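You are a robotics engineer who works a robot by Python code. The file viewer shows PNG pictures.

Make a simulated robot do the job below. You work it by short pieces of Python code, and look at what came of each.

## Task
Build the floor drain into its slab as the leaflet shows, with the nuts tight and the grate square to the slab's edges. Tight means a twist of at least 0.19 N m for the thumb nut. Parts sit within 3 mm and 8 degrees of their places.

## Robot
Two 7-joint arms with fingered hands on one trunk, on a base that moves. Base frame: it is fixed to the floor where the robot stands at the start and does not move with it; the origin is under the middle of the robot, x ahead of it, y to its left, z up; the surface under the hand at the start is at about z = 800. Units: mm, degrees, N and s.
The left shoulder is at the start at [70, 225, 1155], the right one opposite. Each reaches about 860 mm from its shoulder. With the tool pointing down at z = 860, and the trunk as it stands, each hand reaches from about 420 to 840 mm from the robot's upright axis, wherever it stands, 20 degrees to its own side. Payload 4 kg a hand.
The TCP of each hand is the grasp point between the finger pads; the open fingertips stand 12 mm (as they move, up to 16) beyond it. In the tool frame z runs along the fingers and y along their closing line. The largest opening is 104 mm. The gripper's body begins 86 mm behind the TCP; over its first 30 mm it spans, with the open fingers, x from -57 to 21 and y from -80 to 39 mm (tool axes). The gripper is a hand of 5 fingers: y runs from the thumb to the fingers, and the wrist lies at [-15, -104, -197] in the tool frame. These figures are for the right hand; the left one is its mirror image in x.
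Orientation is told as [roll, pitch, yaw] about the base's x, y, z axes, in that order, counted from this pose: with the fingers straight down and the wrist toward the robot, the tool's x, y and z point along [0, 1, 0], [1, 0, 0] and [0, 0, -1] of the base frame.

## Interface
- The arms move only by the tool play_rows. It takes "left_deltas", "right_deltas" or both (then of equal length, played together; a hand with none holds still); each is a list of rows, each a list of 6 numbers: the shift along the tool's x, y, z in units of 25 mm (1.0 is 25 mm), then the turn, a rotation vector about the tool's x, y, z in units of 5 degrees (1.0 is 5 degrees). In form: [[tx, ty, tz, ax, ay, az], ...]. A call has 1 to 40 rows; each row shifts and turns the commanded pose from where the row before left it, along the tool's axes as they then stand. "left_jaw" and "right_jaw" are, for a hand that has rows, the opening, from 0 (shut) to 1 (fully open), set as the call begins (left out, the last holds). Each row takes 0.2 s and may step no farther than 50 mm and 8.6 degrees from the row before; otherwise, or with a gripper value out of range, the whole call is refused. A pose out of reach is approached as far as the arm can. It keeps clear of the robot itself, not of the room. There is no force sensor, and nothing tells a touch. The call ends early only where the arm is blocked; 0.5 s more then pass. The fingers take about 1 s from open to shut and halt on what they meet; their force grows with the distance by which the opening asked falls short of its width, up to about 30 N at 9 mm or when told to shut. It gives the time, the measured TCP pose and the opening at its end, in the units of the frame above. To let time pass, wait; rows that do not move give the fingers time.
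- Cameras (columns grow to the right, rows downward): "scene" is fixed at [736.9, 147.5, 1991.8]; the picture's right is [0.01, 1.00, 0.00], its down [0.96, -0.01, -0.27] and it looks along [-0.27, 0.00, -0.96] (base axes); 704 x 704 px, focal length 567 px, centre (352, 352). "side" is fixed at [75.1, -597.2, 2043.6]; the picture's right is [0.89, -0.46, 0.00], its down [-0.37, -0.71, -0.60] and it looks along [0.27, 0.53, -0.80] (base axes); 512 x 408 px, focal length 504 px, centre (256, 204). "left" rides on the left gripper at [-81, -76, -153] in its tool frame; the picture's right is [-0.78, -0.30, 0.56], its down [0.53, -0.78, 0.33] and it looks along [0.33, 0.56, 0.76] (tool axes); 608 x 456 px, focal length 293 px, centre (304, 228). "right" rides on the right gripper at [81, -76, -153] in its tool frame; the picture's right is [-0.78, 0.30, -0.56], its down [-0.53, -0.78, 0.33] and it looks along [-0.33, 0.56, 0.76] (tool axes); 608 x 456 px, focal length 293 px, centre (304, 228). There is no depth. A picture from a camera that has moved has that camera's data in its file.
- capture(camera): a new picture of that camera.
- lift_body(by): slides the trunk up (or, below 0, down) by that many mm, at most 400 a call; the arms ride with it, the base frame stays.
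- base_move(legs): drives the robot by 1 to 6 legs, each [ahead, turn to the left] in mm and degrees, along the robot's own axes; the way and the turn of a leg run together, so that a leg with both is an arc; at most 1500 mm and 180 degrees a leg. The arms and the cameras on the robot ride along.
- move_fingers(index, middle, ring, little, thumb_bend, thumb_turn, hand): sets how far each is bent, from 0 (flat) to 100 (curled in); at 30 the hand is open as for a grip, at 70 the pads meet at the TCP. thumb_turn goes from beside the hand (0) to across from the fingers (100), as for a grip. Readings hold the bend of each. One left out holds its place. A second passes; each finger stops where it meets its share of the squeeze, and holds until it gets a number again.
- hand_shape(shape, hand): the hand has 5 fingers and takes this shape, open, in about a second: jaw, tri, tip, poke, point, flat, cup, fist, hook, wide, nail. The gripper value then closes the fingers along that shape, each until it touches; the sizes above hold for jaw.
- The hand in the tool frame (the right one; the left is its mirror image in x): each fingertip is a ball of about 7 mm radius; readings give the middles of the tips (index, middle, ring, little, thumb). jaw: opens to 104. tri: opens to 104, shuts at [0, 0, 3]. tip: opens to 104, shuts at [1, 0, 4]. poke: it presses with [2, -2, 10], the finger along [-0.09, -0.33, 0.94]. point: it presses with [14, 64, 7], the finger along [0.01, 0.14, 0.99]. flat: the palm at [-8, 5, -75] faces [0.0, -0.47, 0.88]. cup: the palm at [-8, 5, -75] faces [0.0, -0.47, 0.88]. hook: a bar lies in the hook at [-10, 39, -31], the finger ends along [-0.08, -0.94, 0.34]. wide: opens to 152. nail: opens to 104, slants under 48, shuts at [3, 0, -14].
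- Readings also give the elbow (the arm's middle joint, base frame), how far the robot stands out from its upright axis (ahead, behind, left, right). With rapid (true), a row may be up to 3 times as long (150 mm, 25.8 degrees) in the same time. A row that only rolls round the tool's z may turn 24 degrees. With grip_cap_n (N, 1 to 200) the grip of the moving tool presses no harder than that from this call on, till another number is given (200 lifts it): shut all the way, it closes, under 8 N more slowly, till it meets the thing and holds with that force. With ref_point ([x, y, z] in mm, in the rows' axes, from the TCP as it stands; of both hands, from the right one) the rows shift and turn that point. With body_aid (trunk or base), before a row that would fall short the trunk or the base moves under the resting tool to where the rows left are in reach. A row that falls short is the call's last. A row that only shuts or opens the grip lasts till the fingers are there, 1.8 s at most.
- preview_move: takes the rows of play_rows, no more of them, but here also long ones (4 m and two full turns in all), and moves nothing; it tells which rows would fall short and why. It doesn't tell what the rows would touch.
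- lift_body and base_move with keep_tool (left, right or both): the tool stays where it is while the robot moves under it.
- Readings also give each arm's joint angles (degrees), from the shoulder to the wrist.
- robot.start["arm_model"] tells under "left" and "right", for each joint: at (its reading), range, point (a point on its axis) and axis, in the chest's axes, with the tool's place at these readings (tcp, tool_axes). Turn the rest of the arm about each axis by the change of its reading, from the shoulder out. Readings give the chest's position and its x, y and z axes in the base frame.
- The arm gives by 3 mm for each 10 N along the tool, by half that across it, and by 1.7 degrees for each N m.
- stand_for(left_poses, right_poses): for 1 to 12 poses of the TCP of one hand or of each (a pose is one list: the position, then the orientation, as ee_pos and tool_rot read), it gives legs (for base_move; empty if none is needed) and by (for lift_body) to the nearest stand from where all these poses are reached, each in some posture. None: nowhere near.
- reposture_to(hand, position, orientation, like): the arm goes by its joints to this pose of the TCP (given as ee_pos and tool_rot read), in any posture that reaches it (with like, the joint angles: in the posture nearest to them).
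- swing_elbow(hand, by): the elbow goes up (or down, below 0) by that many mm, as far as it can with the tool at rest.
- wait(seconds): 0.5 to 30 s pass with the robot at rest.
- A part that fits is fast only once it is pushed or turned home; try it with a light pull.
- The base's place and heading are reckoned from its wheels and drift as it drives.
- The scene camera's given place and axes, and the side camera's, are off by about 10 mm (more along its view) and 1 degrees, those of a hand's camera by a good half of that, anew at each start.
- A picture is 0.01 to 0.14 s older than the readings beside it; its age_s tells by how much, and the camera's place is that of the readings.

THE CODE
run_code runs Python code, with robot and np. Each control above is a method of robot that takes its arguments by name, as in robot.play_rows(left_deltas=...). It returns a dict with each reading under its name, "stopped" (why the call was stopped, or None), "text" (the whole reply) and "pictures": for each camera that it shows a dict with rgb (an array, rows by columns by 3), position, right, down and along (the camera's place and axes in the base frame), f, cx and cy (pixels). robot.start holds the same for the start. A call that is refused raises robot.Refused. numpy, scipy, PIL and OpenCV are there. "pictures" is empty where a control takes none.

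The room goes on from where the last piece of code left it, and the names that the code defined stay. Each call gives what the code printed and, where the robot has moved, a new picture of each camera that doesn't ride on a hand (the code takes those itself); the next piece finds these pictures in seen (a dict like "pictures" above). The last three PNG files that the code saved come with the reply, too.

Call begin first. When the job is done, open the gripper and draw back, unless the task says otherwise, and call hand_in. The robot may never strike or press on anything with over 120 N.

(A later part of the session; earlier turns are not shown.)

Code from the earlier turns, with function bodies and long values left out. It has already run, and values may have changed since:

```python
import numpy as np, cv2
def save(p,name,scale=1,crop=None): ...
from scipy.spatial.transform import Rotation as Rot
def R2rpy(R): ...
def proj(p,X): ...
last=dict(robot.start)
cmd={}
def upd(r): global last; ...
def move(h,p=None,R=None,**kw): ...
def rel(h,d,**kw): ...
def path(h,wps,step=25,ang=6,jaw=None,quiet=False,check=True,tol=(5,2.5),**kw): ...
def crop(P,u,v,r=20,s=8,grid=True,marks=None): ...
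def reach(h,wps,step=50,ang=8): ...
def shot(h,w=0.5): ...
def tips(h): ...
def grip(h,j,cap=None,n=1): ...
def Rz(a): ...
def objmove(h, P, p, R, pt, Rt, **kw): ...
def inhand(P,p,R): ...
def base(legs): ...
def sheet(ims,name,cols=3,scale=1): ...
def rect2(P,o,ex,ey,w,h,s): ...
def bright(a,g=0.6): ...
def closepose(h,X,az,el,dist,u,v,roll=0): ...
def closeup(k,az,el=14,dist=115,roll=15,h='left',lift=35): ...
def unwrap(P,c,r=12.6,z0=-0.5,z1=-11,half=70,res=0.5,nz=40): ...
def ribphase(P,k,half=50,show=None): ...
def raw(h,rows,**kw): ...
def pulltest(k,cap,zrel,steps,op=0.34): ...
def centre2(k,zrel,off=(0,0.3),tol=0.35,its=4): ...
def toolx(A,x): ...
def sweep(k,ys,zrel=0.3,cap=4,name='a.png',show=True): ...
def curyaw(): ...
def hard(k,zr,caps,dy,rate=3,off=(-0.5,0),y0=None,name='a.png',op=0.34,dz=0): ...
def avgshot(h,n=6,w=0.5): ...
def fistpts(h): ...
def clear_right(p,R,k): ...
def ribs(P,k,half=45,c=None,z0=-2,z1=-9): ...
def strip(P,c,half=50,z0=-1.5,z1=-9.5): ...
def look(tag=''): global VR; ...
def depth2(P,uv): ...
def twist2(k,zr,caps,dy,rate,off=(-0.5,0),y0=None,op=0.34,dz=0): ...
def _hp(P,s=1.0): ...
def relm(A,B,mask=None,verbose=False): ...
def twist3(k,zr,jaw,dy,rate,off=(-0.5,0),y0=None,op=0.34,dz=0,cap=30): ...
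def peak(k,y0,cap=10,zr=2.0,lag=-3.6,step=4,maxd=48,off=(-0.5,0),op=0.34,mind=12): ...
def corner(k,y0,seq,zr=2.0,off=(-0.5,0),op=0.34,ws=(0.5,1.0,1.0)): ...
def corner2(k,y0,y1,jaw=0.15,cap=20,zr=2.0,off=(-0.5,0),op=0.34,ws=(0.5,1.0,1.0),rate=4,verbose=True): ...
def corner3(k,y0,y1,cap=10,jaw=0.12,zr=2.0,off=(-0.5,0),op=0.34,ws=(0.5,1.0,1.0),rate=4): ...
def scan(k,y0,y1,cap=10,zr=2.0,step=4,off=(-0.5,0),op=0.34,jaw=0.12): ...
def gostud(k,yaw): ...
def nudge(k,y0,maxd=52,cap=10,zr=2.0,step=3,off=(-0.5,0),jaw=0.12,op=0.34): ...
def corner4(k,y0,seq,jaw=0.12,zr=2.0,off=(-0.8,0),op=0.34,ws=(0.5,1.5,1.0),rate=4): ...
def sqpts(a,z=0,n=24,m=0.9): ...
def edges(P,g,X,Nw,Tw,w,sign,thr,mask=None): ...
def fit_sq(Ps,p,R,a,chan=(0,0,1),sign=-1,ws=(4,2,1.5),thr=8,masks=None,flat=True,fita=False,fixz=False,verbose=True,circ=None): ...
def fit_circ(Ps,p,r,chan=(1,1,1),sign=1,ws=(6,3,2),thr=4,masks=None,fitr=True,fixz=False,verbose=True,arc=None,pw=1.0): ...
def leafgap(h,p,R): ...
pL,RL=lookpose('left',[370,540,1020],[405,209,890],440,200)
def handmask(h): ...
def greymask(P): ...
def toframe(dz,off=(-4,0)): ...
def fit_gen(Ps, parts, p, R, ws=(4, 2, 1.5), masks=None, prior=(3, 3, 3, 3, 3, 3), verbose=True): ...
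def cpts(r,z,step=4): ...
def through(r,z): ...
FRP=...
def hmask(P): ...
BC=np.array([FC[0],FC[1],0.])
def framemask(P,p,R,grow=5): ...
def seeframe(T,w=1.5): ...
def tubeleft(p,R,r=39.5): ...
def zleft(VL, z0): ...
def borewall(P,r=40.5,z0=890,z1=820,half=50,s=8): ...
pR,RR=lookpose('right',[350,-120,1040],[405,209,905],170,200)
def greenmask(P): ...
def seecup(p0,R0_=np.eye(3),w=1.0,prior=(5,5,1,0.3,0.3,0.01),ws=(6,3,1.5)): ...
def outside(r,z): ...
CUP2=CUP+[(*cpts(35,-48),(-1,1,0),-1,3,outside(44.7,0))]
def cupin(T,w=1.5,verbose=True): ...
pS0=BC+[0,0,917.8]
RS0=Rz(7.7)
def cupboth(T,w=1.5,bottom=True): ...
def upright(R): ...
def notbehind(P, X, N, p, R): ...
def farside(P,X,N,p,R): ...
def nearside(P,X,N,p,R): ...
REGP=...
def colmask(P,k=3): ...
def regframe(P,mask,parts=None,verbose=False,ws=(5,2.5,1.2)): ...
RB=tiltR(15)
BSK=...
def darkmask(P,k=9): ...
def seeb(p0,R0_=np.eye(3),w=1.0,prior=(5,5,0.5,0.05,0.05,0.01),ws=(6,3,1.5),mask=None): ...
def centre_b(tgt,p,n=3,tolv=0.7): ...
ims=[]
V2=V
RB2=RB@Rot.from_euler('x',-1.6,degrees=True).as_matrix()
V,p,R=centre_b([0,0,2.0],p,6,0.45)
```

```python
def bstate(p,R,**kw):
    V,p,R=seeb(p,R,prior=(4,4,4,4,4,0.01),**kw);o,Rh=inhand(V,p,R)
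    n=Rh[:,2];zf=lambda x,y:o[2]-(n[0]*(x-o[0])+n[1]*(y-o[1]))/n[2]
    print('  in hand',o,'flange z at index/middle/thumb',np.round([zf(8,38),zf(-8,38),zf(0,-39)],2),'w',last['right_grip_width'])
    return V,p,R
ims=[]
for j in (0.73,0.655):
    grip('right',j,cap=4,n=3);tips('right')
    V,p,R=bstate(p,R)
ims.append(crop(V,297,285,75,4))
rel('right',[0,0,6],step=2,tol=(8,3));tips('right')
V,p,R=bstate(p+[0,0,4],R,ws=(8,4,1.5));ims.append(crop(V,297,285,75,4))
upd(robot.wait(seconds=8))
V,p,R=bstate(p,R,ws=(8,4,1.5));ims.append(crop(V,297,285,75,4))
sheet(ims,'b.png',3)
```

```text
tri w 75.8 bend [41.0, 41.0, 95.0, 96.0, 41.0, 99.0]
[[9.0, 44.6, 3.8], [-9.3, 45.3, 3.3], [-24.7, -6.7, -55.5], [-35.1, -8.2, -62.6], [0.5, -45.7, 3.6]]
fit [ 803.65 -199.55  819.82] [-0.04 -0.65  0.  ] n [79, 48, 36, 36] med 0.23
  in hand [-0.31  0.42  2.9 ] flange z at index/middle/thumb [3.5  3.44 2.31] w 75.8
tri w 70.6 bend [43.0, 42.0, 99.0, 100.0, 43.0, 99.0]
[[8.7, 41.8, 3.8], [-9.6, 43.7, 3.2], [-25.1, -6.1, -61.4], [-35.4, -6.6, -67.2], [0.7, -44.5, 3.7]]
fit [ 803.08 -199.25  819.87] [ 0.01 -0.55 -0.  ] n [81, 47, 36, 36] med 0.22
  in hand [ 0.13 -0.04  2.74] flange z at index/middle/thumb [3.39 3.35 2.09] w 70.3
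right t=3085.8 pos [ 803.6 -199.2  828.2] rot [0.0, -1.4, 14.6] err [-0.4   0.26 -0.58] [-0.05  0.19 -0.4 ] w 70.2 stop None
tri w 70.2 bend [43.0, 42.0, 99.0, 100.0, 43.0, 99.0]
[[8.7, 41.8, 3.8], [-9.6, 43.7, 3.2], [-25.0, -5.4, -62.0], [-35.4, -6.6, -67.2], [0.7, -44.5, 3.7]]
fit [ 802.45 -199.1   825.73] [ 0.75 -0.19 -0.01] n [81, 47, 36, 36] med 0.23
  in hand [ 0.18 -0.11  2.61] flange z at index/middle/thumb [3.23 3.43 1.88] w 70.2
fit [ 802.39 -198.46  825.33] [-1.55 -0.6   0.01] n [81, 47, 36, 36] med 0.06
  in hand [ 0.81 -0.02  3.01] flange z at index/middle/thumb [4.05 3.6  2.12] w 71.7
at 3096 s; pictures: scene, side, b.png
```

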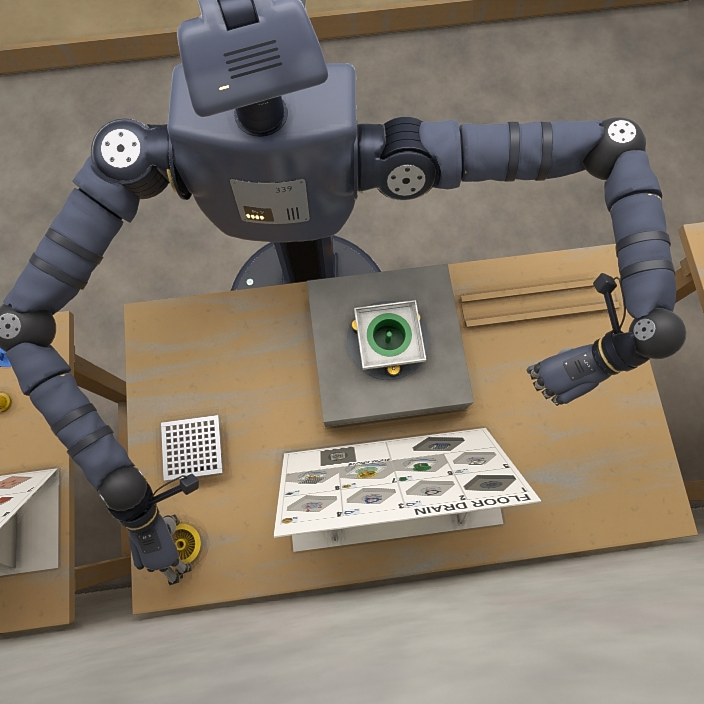

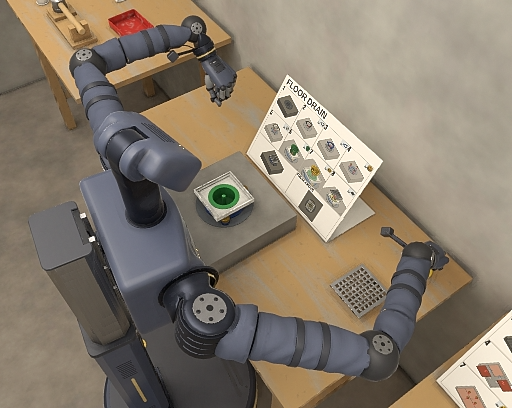

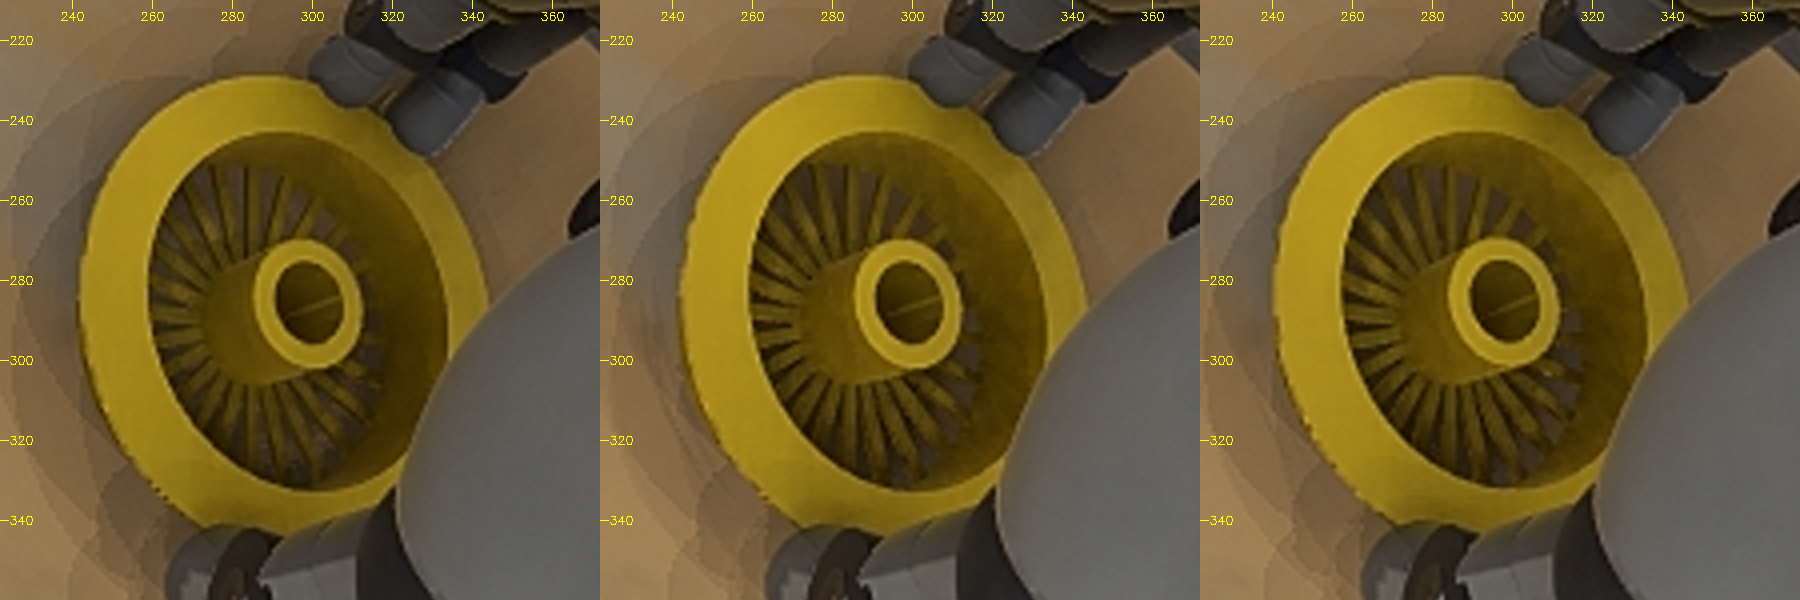

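```python
for i in range(4):
    upd(robot.wait(seconds=5))
    V,p,R=bstate(p,R,ws=(8,4,1.5),w=0.5)
tips('right')
save(crop(V,297,285,100,4),'b.png')
```

```text
fit [ 802.53 -198.78  825.2 ] [-0.98 -0.99  0.  ] n [80, 46, 36, 36] med 0.23
  in hand [0.47 0.04 3.14] flange z at index/middle/thumb [3.78 3.46 2.62] w 73.3
fit [ 802.53 -198.79  825.19] [-1.   -0.96  0.  ] n [81, 46, 36, 36] med 0.23
  in hand [0.46 0.04 3.15] flange z at index/middle/thumb [3.81 3.48 2.61] w 73.3
fit [ 802.51 -198.78  825.23] [-0.97 -0.91  0.  ] n [81, 46, 36, 36] med 0.24
  in hand [0.48 0.03 3.11] flange z at index/middle/thumb [3.8  3.49 2.55] w 73.3
fit [ 802.46 -198.88  824.96] [-0.89 -1.13  0.  ] n [80, 46, 36, 36] med 0.24
  in hand [ 0.39 -0.05  3.38] flange z at index/middle/thumb [3.91 3.61 2.98] w 75.4
tri w 75.4 bend [43.0, 42.0, 100.0, 100.0, 40.0, 99.0]
[[9.1, 42.1, 4.5], [-7.6, 42.8, 4.9], [-25.0, -5.4, -62.0], [-36.0, -7.1, -68.4], [-0.6, -44.1, 3.8]]
at 3118 s; pictures: scene, side, b.png
```

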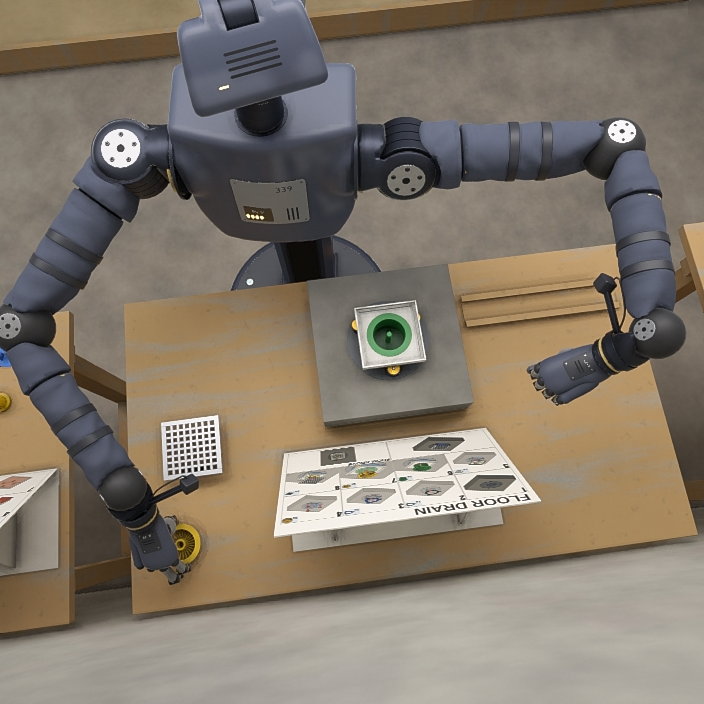

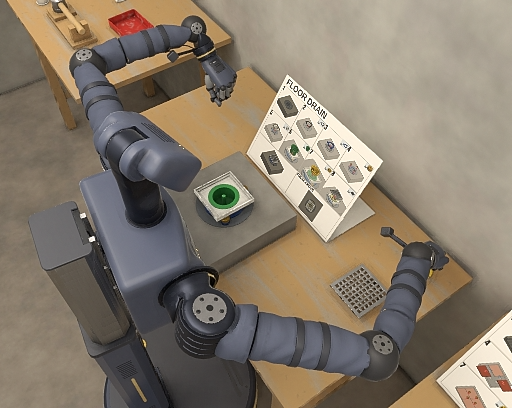

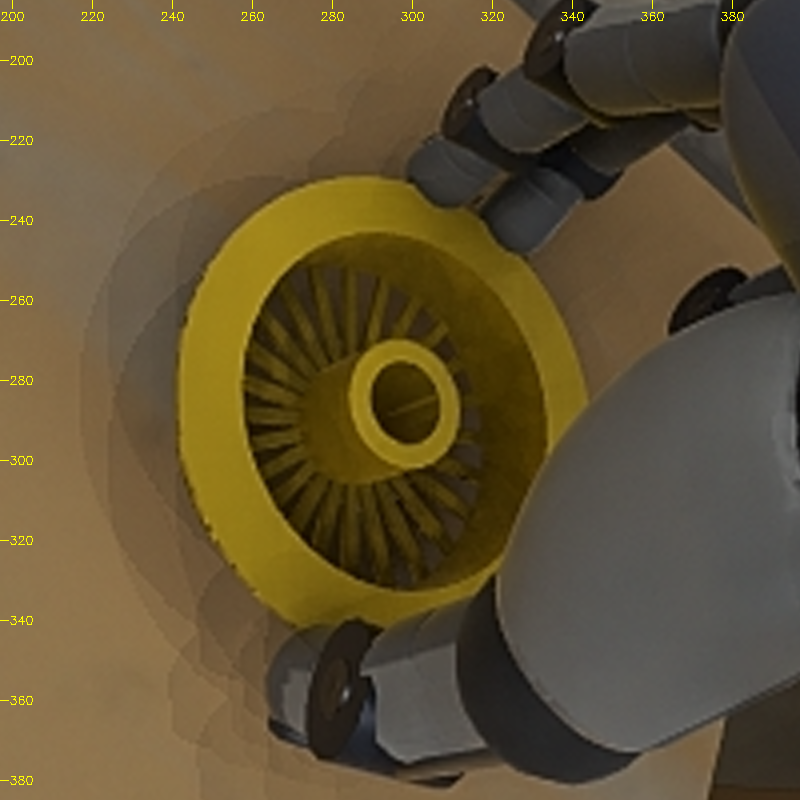

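```python
c=cmd['right'][0].copy()
path('right',[(c+[-25,0,0],None),(c+[-25,20,0],None),(c+[0,0,3],None),(c,None)],step=15,tol=(8,3))
V,p,R=bstate(p,R,ws=(8,4,1.5),w=0.5)
for i in range(3):
    upd(robot.wait(seconds=10))
    V,p,R=bstate(p,R,ws=(8,4,1.5),w=0.5)
tips('right')
save(crop(V,297,285,100,4),'b.png')
```

```text
right t=3119.7 pos [ 803.6 -200.1  826.1] rot [0.1, -1.3, 14.6] err [-0.4  -0.64 -2.68] [ 0.02  0.32 -0.4 ] w 72.9 stop None
fit [ 803.16 -199.19  823.39] [-0.62 -0.62 -0.  ] n [80, 48, 36, 36] med 0.04
  in hand [0.59 0.07 3.26] flange z at index/middle/thumb [4.03 3.82 2.56] w 72.9
fit [ 803.37 -198.8   823.61] [-2.73 -1.04  0.03] n [80, 46, 36, 36] med 0.21
  in hand [0.99 0.38 3.11] flange z at index/middle/thumb [4.21 3.41 2.27] w 71.5
fit [ 803.09 -198.89  823.76] [-1.57 -0.77  0.01] n [82, 47, 36, 36] med 0.07
  in hand [0.96 0.1  2.96] flange z at index/middle/thumb [3.9  3.42 2.17] w 70.9
fit [ 803.29 -198.91  823.47] [-1.82 -0.93  0.01] n [82, 47, 36, 36] med 0.22
  in hand [0.89 0.28 3.25] flange z at index/middle/thumb [4.17 3.61 2.51] w 71.4
tri w 71.4 bend [43.0, 42.0, 100.0, 100.0, 43.0, 99.0]
[[9.3, 42.9, 3.6], [-8.9, 43.4, 3.8], [-25.0, -5.4, -62.0], [-36.0, -7.1, -68.4], [-0.4, -44.7, 2.8]]
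at 3152 s; pictures: scene, side, b.png
```

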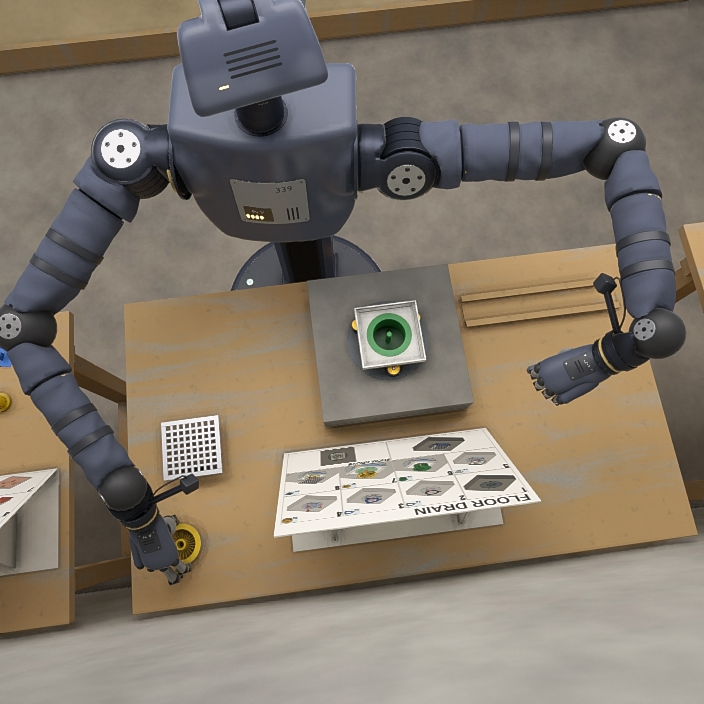

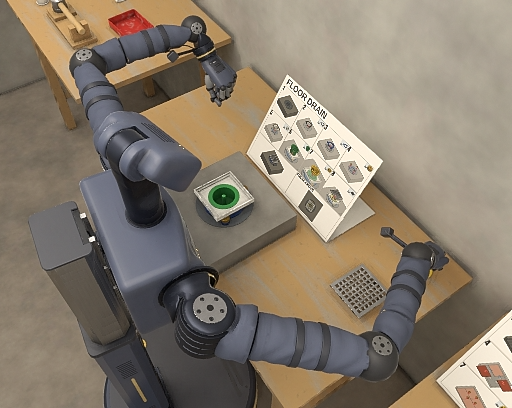

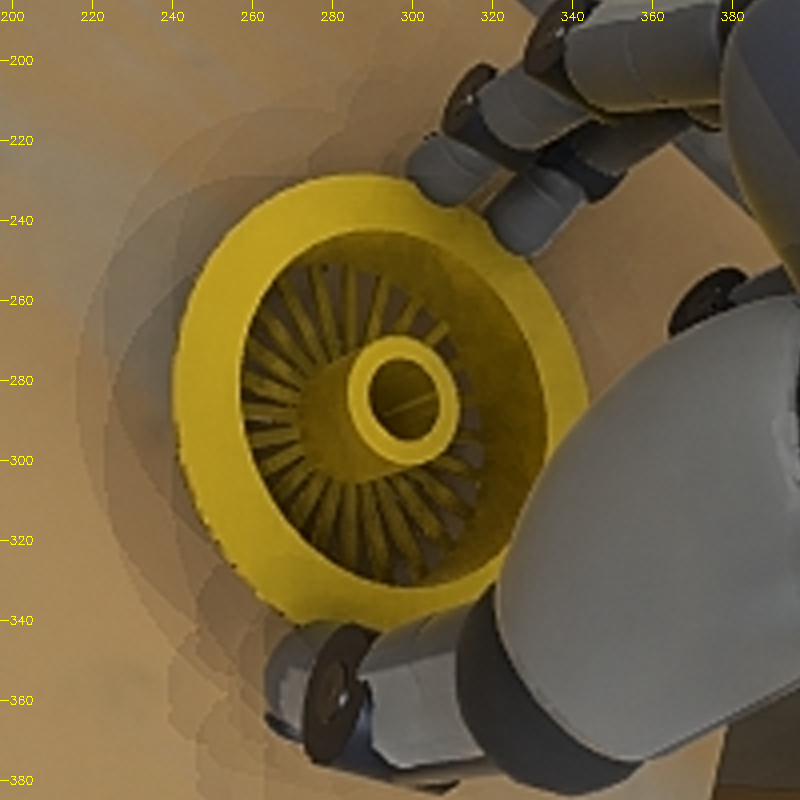

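```python
rel('right',[-20,0,45],step=10,tol=(8,3))
o,Rh=inhand(V,p,R)
def bnow(w=0.5):
    global o,Rh
    V=shot('right',w);p0=V['tp']+V['tR']@o;R0_=V['tR']@Rh
    p,R=fit_gen([V],BSK,p0,R0_,masks=[darkmask(V)],prior=(4,4,4,4,4,0.01),ws=(4,2,1.5),verbose=False)
    o,Rh=inhand(V,p,R);print('basket',p,upright_err(R),'in hand',o,'w',last['right_grip_width'])
    return V,p,R
def upright_err(R): return np.round(np.degrees([-R[1,2],R[0,2]]),2)
V,p,R=bnow()
base([[-120,0]])
V,p,R=bnow()
print(pL,R2rpy(RL),pR,R2rpy(RR),BC)
for yaw in (52.7,142.7,97.7):
    Rt=Rz(yaw-15)@RB2
    print(yaw,reach('right',[(np.array([520,-150,930]),RB2),(np.array([420,0,975]),Rz((yaw-15)/2)@RB2),(np.array([405.5,209.3,975]),Rt),(np.array([405.5,209.3,915]),Rt)]))
```

```text
right t=3153.2 pos [ 784.1 -199.1  873. ] rot [0.0, -1.4, 14.6] err [ 0.1   0.36 -0.78] [-0.05  0.19 -0.4 ] w 71.4 stop None
basket [ 782.99 -197.76  869.55] [-1.99 -0.92] in hand [0.91 0.28 3.26] w 71.4
None [-13.9, -1.7, -0.5] [398.8, 470.1, 1004.6] [661.8, -201.0, 872.6] [750.0, 270.0, 630.0, 494.0]
basket [ 660.64 -200.24  870.09] [-1.93 -0.92] in hand [0.88 0.28 3.3 ] w 71.4
[476.95 401.72 947.99] [ -7.94 -41.33 -72.03] [464.42  11.32 966.46] [  7.25 -40.6   69.45] [405.5  209.26   0.  ]
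52.7 (True, 'every row is in reach\nright fingertips at the last pose, as now bent (base frame): [[424.0, 249.0, 912.0], [438.0, 238.0, 912.0], [420.0, 188.0, 977.0], [428.0, 180.0, 983.0], [379.0, 175.0, 911.0]]')
142.7 (True, 'every row is in reach\nright fingertips at the last pose, as now bent (base frame): [[365.0, 228.0, 912.0], [376.0, 242.0, 912.0], [426.0, 224.0, 977.0], [433.0, 232.0, 983.0], [439.0, 183.0, 911.0]]')
97.7 (True, 'every row is in reach\nright fingertips at the last pose, as now bent (base frame): [[390.0, 250.0, 912.0], [408.0, 253.0, 912.0], [430.0, 204.0, 977.0], [441.0, 205.0, 983.0], [410.0, 166.0, 911.0]]')
at 3156 s; pictures: scene, side
```

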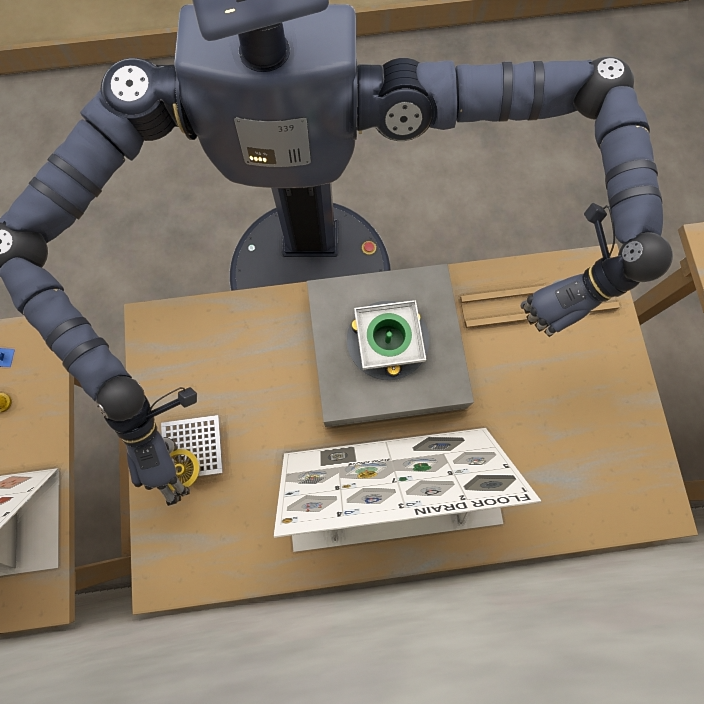

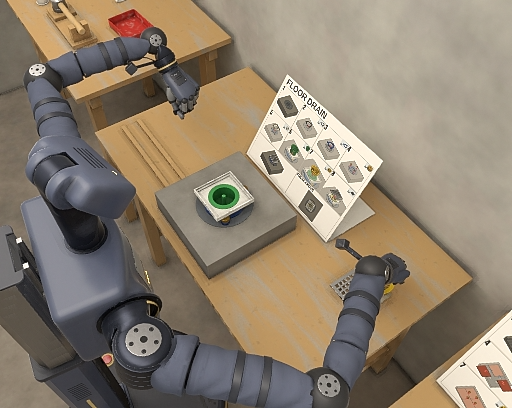

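```python
move('left',pL,RL,tol=(8,3))
L0=shot('left',0.5)
RB3=Rz(52.7-15)@RB2
path('right',[(np.array([520,-150,930]),RB2),(np.array([430,0,965]),Rz(19)@RB2),(np.array([405.5,209.3,965]),RB3)],step=18,tol=(8,3))
V,p,R=bnow()
L=shot('left',0.5)
sheet([V,L],'a.png',2)
print(pS0,Rot.from_matrix(RS0).as_euler('xyz',degrees=True))
print([(len(b[0]),np.linalg.norm(b[0][0][:2]).round(1),b[0][0][2],b[3],b[4],b[5],b[6] and b[6].__name__) for b in CUP2])
print([(len(b[0]),np.abs(b[0][0][:2]).max().round(1),b[0][0][2],b[3],b[4],b[5],b[6] and b[6].__name__) for b in FRP])
print([(len(b[0]),np.linalg.norm(b[0][0][:2]).round(1),b[0][0][2],b[3],b[4],b[5],b[6] and b[6].__name__) for b in BSK])
```

```text
left t=3158.1 pos [477.5 401.3 950.5] rot [-8.2, -41.3, -72.0] err [ 0.55 -0.42  2.51] [-0.03  0.19 -0.14] w 0.1 stop None
right t=3165.3 pos [404.8 209.4 964.3] rot [0.0, -1.4, 52.8] err [-0.7  0.1 -0.7] [-0.16  0.12  0.1 ] w 71.0 stop None
basket [403.04 210.35 960.81] [-2.85 -3.69] in hand [1.27 0.38 3.53] w 71.0
[405.5  209.26 917.8 ] [0.  0.  7.7]
[(90, np.float64(32.3), np.float64(0.0), (0, 1, 0), 1, 5, None), (90, np.float64(44.7), np.float64(0.0), (-1, 1, 0), -1, 4, None), (90, np.float64(35.0), np.float64(-48.0), (-1, 1, 0), -1, 3, 'f')]
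[(96, np.float64(62.1), np.float64(0.0), (0, 0, 1), -1, 8, None), (90, np.float64(36.2), np.float64(-10.9), (1, 1, 1), 1, 4, None), (90, np.float64(36.2), np.float64(-62.0), (1, 1, 1), 0, 3, 'f')]
[(90, np.float64(29.0), np.float64(0.0), (1, 1, 0), 1, 5, None), (90, np.float64(39.3), np.float64(0.0), (0, 1, -1), -1, 4, None), (36, np.float64(6.7), np.float64(0.0), (1, 1, 0), 1, 5, None), (36, np.float64(10.5), np.float64(0.0), (1, 1, 0), -1, 5, None)]
at 3166 s; pictures: scene, side, a.png
```

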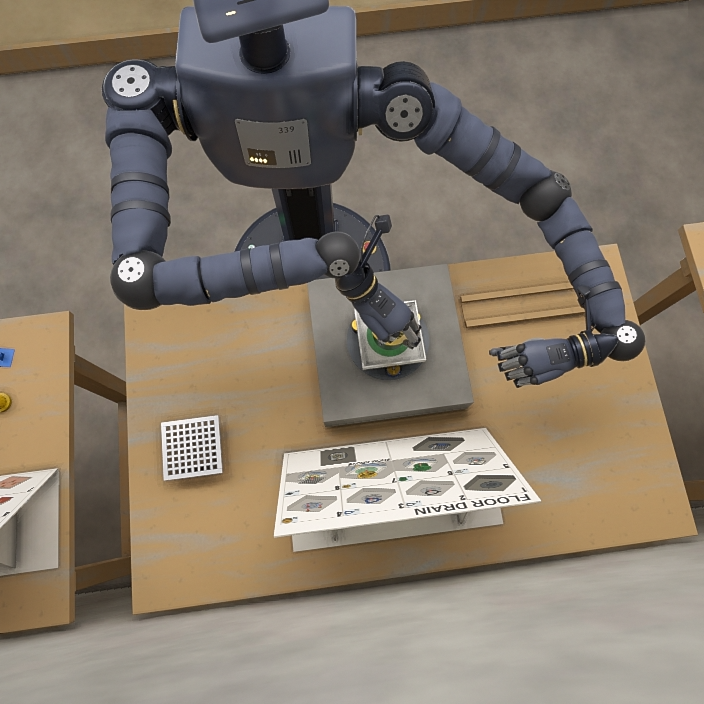

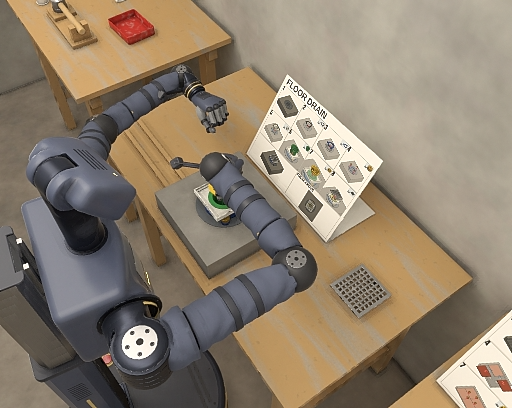

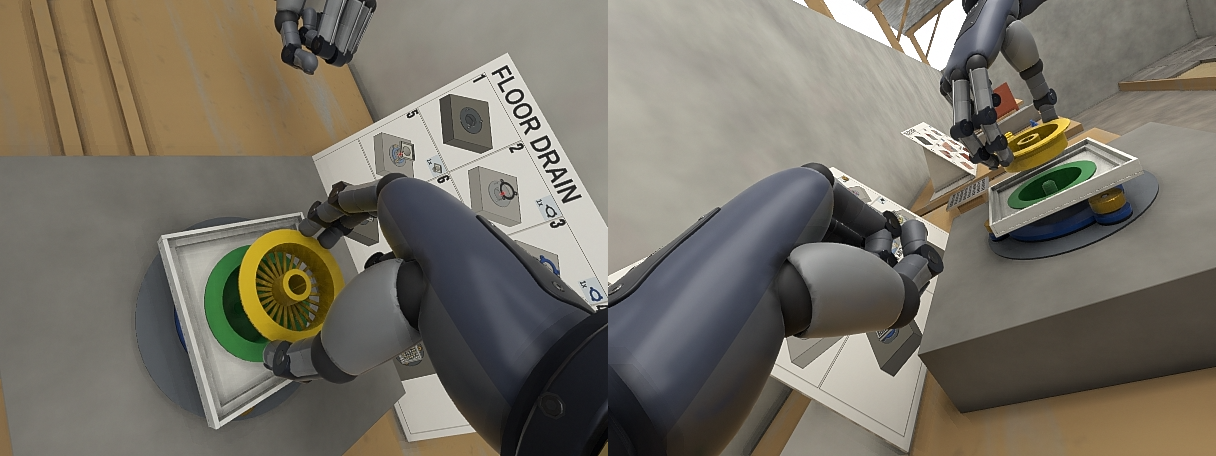

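```python
def ymask(P,k=7):
    a=np.asarray(P['rgb']).astype(int);m=(a[...,0]-a[...,2]>45)&(a[...,1]-a[...,2]>30)&(a[...,0]>a[...,1])&(a[...,2]<0.35*a[...,0])
    return cv2.dilate(m.astype(np.uint8),np.ones((k,k),np.uint8))>0
hm=np.zeros((456,608),np.uint8)
cv2.fillPoly(hm,[np.array([(292,222),(305,195),(345,172),(395,165),(608,280),(608,456),(470,456),(415,345),(355,392),(300,390),(265,380),(256,345),(280,332),(308,330),(330,290),(355,265),(330,258)])],1);HT=hm>0
pf,Rf=fit_gen([V],REGP,pS0,RS0,masks=[HT|ymask(V)|colmask(V)],prior=(8,8,1,0.01,0.01,1),ws=(10,6,3,1.2))
pc,Rc=fit_gen([V],CUP2[:2],pf+[-0.9,0.1,-8.9],np.eye(3),masks=[HT|ymask(V)],prior=(3,3,0.3,0.01,0.01,0.01),ws=(4,2,1.2))
pfl,Rfl=fit_gen([L0],REGP,pS0,RS0,masks=[colmask(L0)],prior=(8,8,1,0.01,0.01,1),ws=(8,5,3,1.2))
pcl,Rcl=fit_gen([L0],CUP2[:2],pfl+[-0.9,0.1,-8.9],np.eye(3),prior=(3,3,0.3,0.01,0.01,0.01),ws=(3,2,1.2))
def ov(P,items,c,r,s):
    ms=np.vstack([proj(P,pp+b[0]@RR_.T) for parts,pp,RR_ in items for b in parts])
    u,v=proj(P,np.array(c)[None])[0];return crop(P,u,v,r,s,marks=ms)
sheet([ov(V,[(REGP,pf,Rf),(CUP2[:2],pc,Rc),(BSK,p,R)],pf,120,4),ov(L0,[(REGP,pfl,Rfl),(CUP2[:2],pcl,Rcl)],pfl,96,5)],'b.png',2)
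```

```text
fit [405.3  210.36 918.05] [-0.   -0.    7.38] n [32, 32, 0, 22, 29] med 0.26
fit [403.93 209.75 909.2 ] [ 0. -0. -0.] n [32, 40] med 0.12
fit [405.23 208.57 918.3 ] [0.   0.   7.24] n [72, 67, 0, 16, 50] med 0.2
fit [404.52 209.11 909.4 ] [0. 0. 0.] n [90, 79] med 0.19
at 3166 s; pictures: b.png
```

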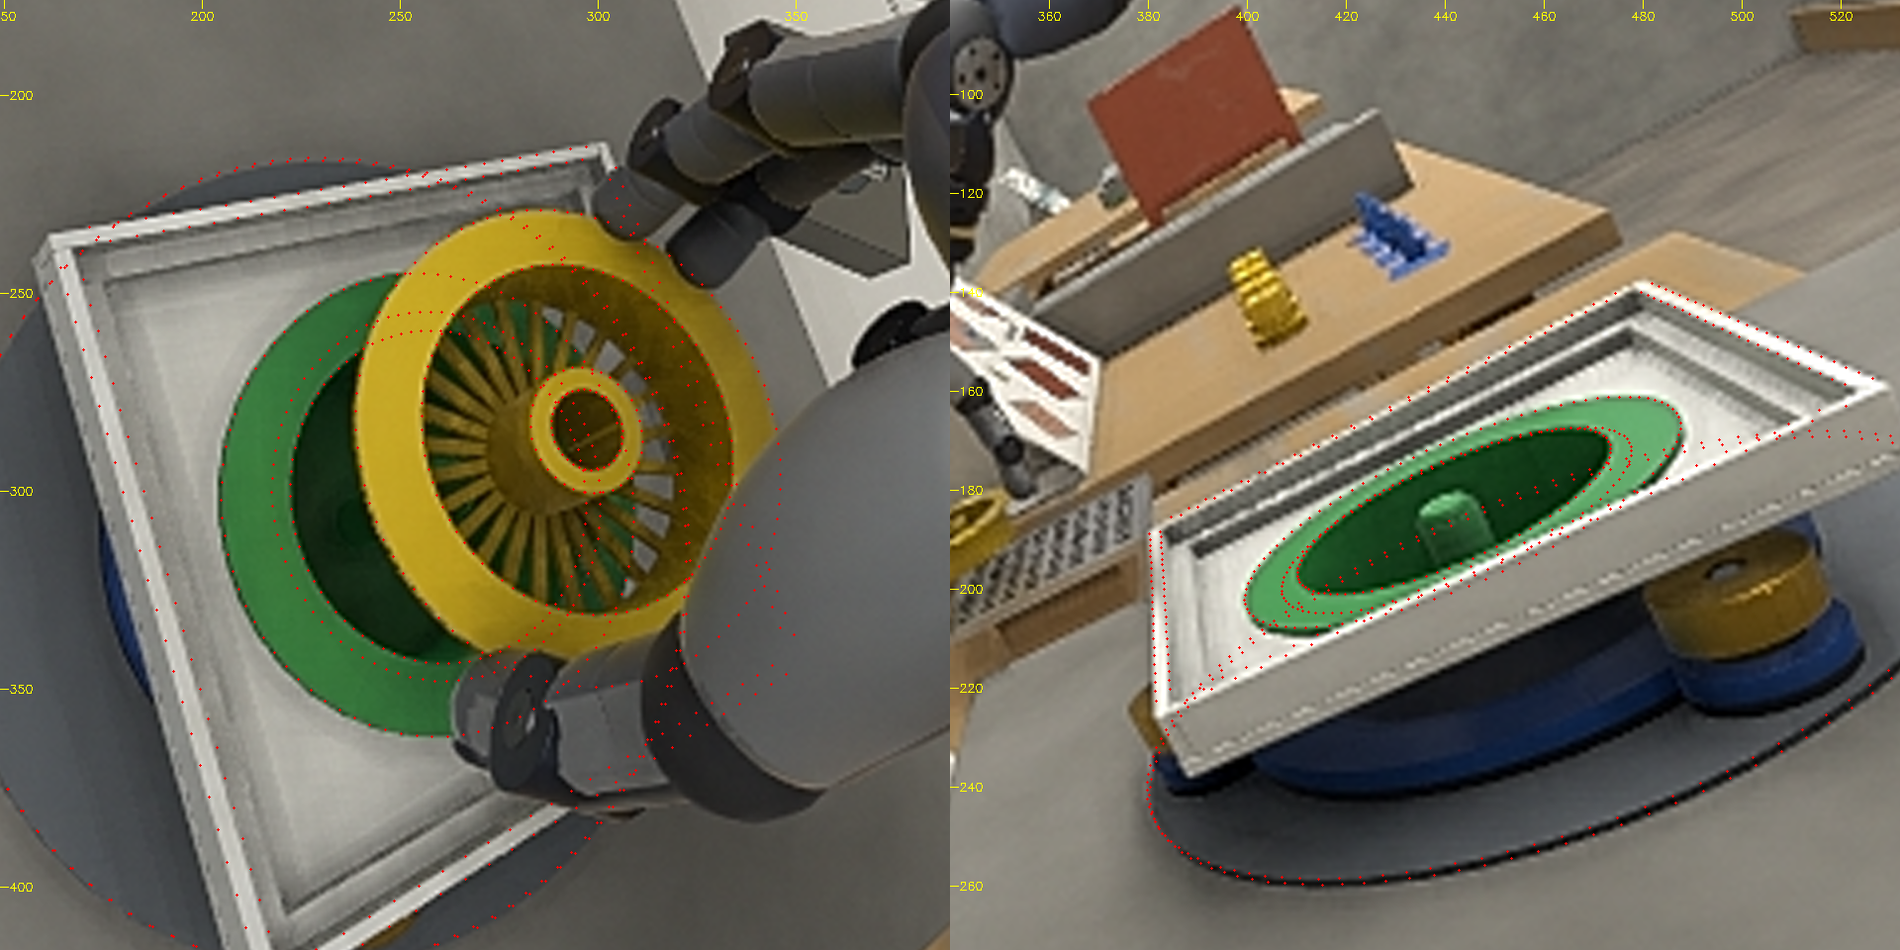

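```python
def cupR(V,pc):
    return fit_gen([V],CUP2[:2],pc,np.eye(3),masks=[HT|ymask(V)],prior=(3,3,0.3,0.01,0.01,0.01),ws=(3,2,1.2),verbose=False)[0]
def frameR(V,pf,Rf):
    return fit_gen([V],REGP,pf,Rf,masks=[HT|ymask(V)|colmask(V)],prior=(3,3,0.7,0.01,0.01,0.5),ws=(4,2,1.2),verbose=False)
dcf=np.array([-1.0,-0.1,-8.9])
V,p,R=bnow()
objmove('right',V,p,R,[404.1,209.8,936],upright(R),step=8,ang=2)
V,p,R=bnow();pf,Rf=frameR(V,pf,Rf);pc=cupR(V,pf+dcf);print('frame',pf,'cup',pc,'off',p-pc,p-pf-dcf)
L=shot('left',0.5)
pfl,Rfl=fit_gen([L],REGP,pfl,Rfl,masks=[colmask(L)|ymask(L)|darkmask(L)],prior=(1,1,0.5,0.01,0.01,0.3),ws=(3,1.2))
pbl,Rbl=fit_gen([L],BSK,p,R,masks=[darkmask(L)],prior=(2,2,2,2,2,0.01),ws=(3,2,1.2));print('left off',pbl-pfl-dcf)
sheet([ov(V,[(REGP[:2],pf,Rf),(CUP2[:2],pc,Rc),(BSK,p,R)],pf,120,4),ov(L,[(CUP2[:2],pcl,Rcl),(BSK,pbl,Rbl)],pfl,80,6)],'b.png',2)
```

```text
basket [403.32 210.14 960.54] [-2.87 -3.84] in hand [1.13 0.49 3.79] w 71.0
right t=3168.0 pos [405.4 207.1 940.4] rot [4.7, -1.4, 52.5] err [-1.13 -1.67  0.05] [-0.17  0.02 -0.07] w 71.0 stop None
basket [403.55 208.42 937.52] [-0.01 -0.34] in hand [1.22 0.44 3.67] w 71.0
frame [405.16 209.28 919.4 ] cup [403.66 208.6  910.53] off [-0.11 -0.18 26.99] [-0.61 -0.76 27.02]
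fit [405.46 208.49 918.34] [0.   0.   7.27] n [25, 24, 0, 0, 0] med 0.09
fit [404.11 207.53 936.92] [-0.42  0.88 38.08] n [60, 49, 36, 36] med 0.18
left off [-0.35 -0.85 27.48]
at 3169 s; pictures: scene, side, b.png
```

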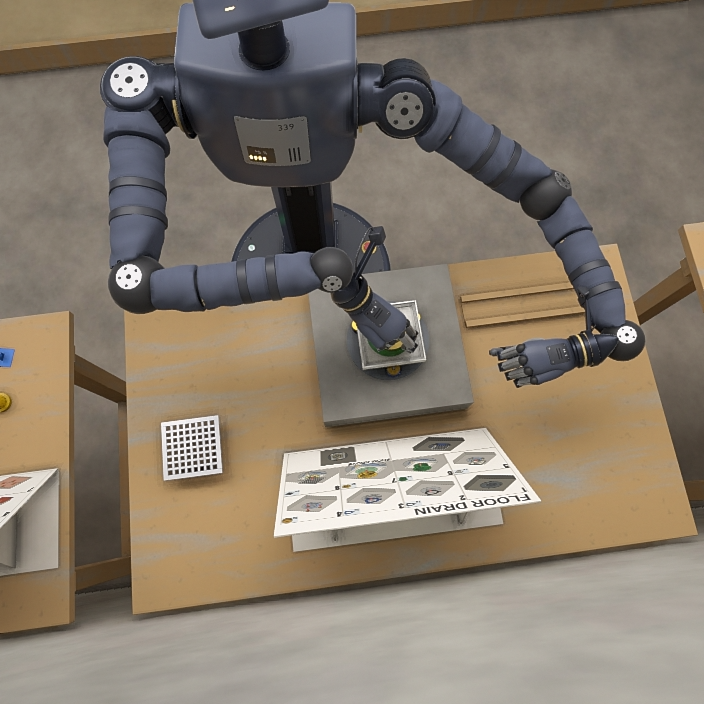

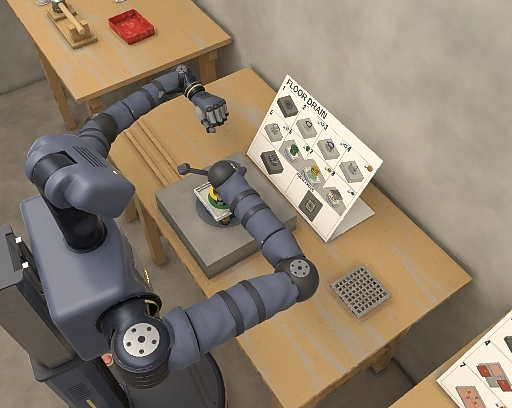

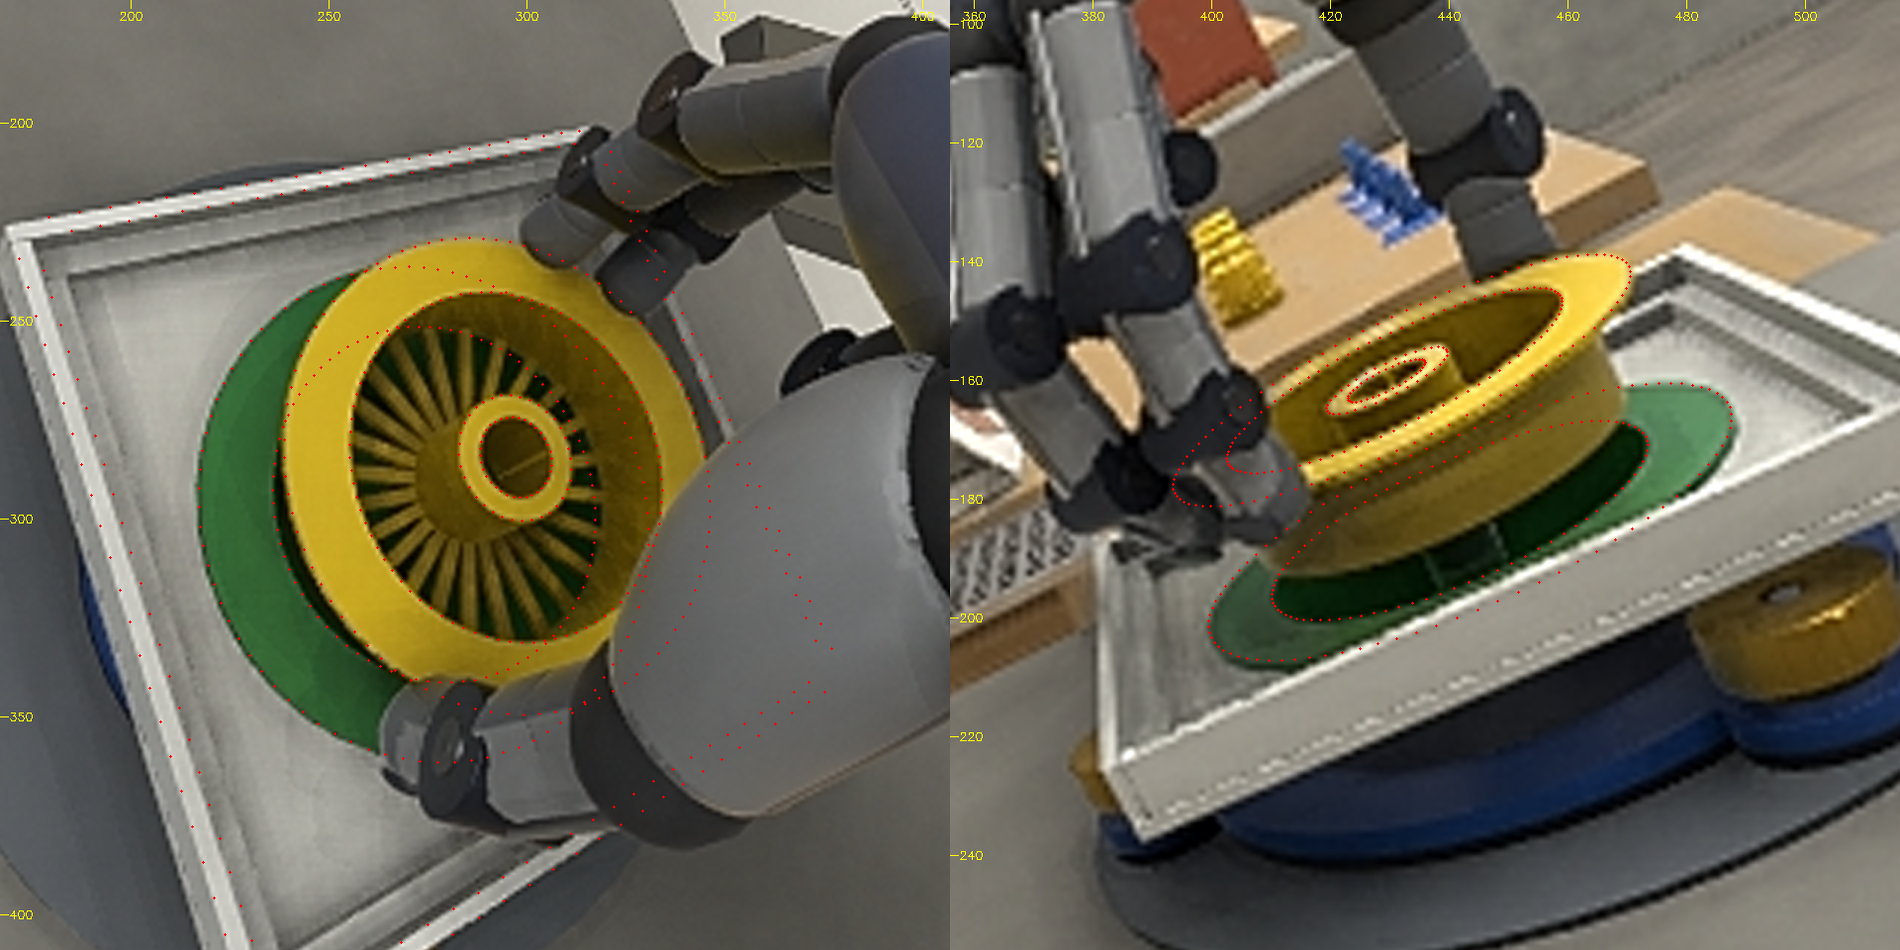

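```python
def both():
    global pf,Rf,pc,pfl,Rfl,pbl,Rbl,V,L,p,R
    V,p,R=bnow();pf,Rf=frameR(V,pf,Rf)
    L=shot('left',0.5)
    pfl,Rfl=fit_gen([L],REGP,pfl,Rfl,masks=[colmask(L)|ymask(L)|darkmask(L)],prior=(1,1,0.5,0.01,0.01,0.3),ws=(3,1.2),verbose=False)
    a=p-pf-dcf
    pbl,Rbl=fit_gen([L],BSK,pfl+dcf+a,R,masks=[darkmask(L)],prior=(2,2,2,2,2,0.01),ws=(3,2,1.2),verbose=False)
    b=pbl-pfl-dcf;print('  off right',a,'left',b,upright_err(Rbl));return a,b
rel('right',[0.4,0.6,-4.5],step=2,quiet=True)
a,b=both()
e=(a+b)/2
rel('right',[-e[0]*0.8,-e[1]*0.8,0] if np.hypot(*e[:2])>0.7 else [0,0,0.01],step=2,quiet=True)
a,b=both()
save(ov(L,[(BSK[:1],pbl,Rbl)],pfl,80,6),'b.png')
```

```text
basket [403.76 210.3  931.55] [-0.05 -0.28] in hand [1.21 0.46 3.72] w 71.0
  off right [-0.62  0.11 21.78] left [-0.85  0.06 21.63] [-0.87  0.29]
basket [403.8  210.23 931.71] [-0.05 -0.22] in hand [1.25 0.41 3.61] w 71.0
  off right [-0.58  0.05 22.01] left [-0.83  0.15 21.64] [-0.89  0.3 ]
at 3172 s; pictures: scene, side, b.png
```

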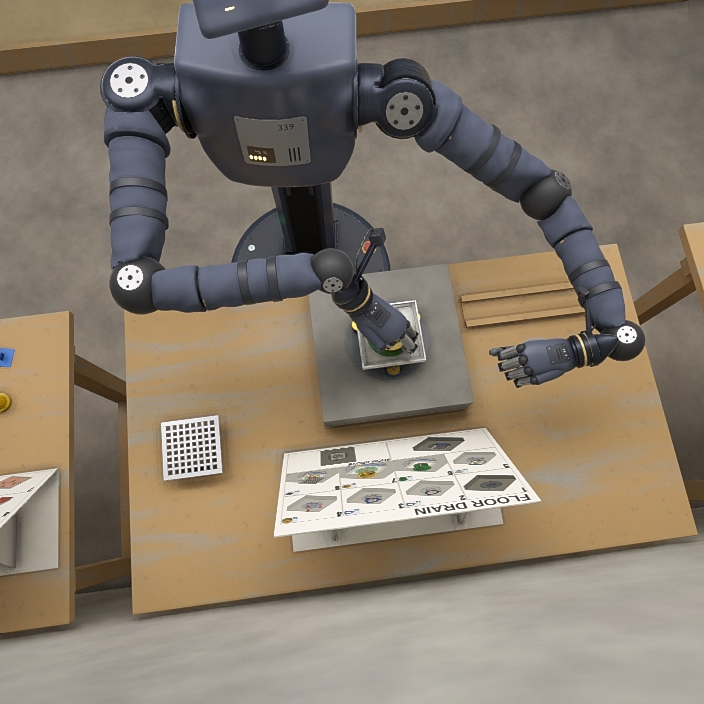

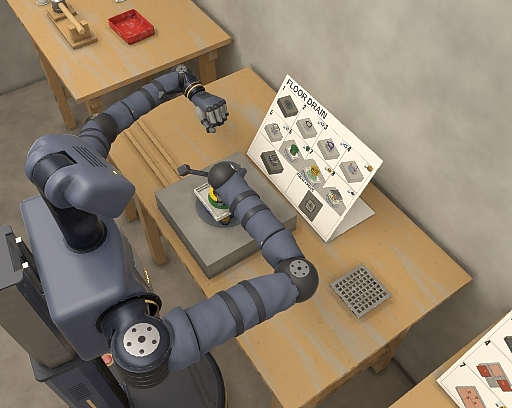

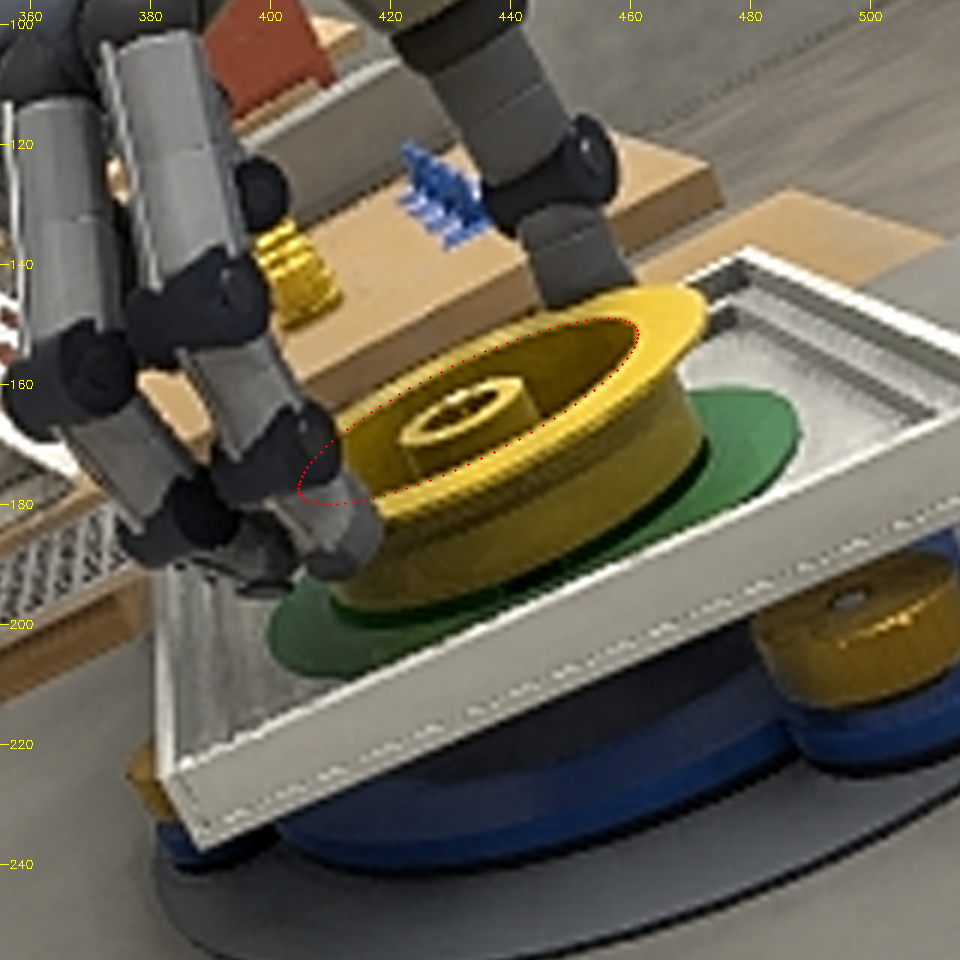

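```python
rel('right',[0.6,0,-4],step=1.5,quiet=True)
a,b=both();ims=[ov(L,[(BSK[:1],pbl,Rbl)],pfl,80,5)]
if o[2]>2.5 and a[2]<19.5:
    e=(a+b)/2
    rel('right',[-e[0]*0.6,-e[1]*0.6,-(e[2]-11)],step=2,quiet=True)
    a,b=both();ims.append(ov(L,[(BSK[:1],pbl,Rbl)],pfl,80,5))
sheet(ims,'b.png',2)
```

```text
basket [406.14 210.63 927.96] [-0.35 -0.54] in hand [1.22 0.45 3.75] w 70.9
  off right [ 0.97  0.63 17.82] left [ 1.1   0.48 17.77] [-1.14  0.08]
basket [401.79 208.94 922.99] [-8.2  -4.02] in hand [ 3.85 -1.73  2.03] w 68.7
  off right [-2.35 -0.92 13.33] left [-1.54 -0.68 12.54] [-4.23 -6.65]
at 3176 s; pictures: scene, side, b.png
```

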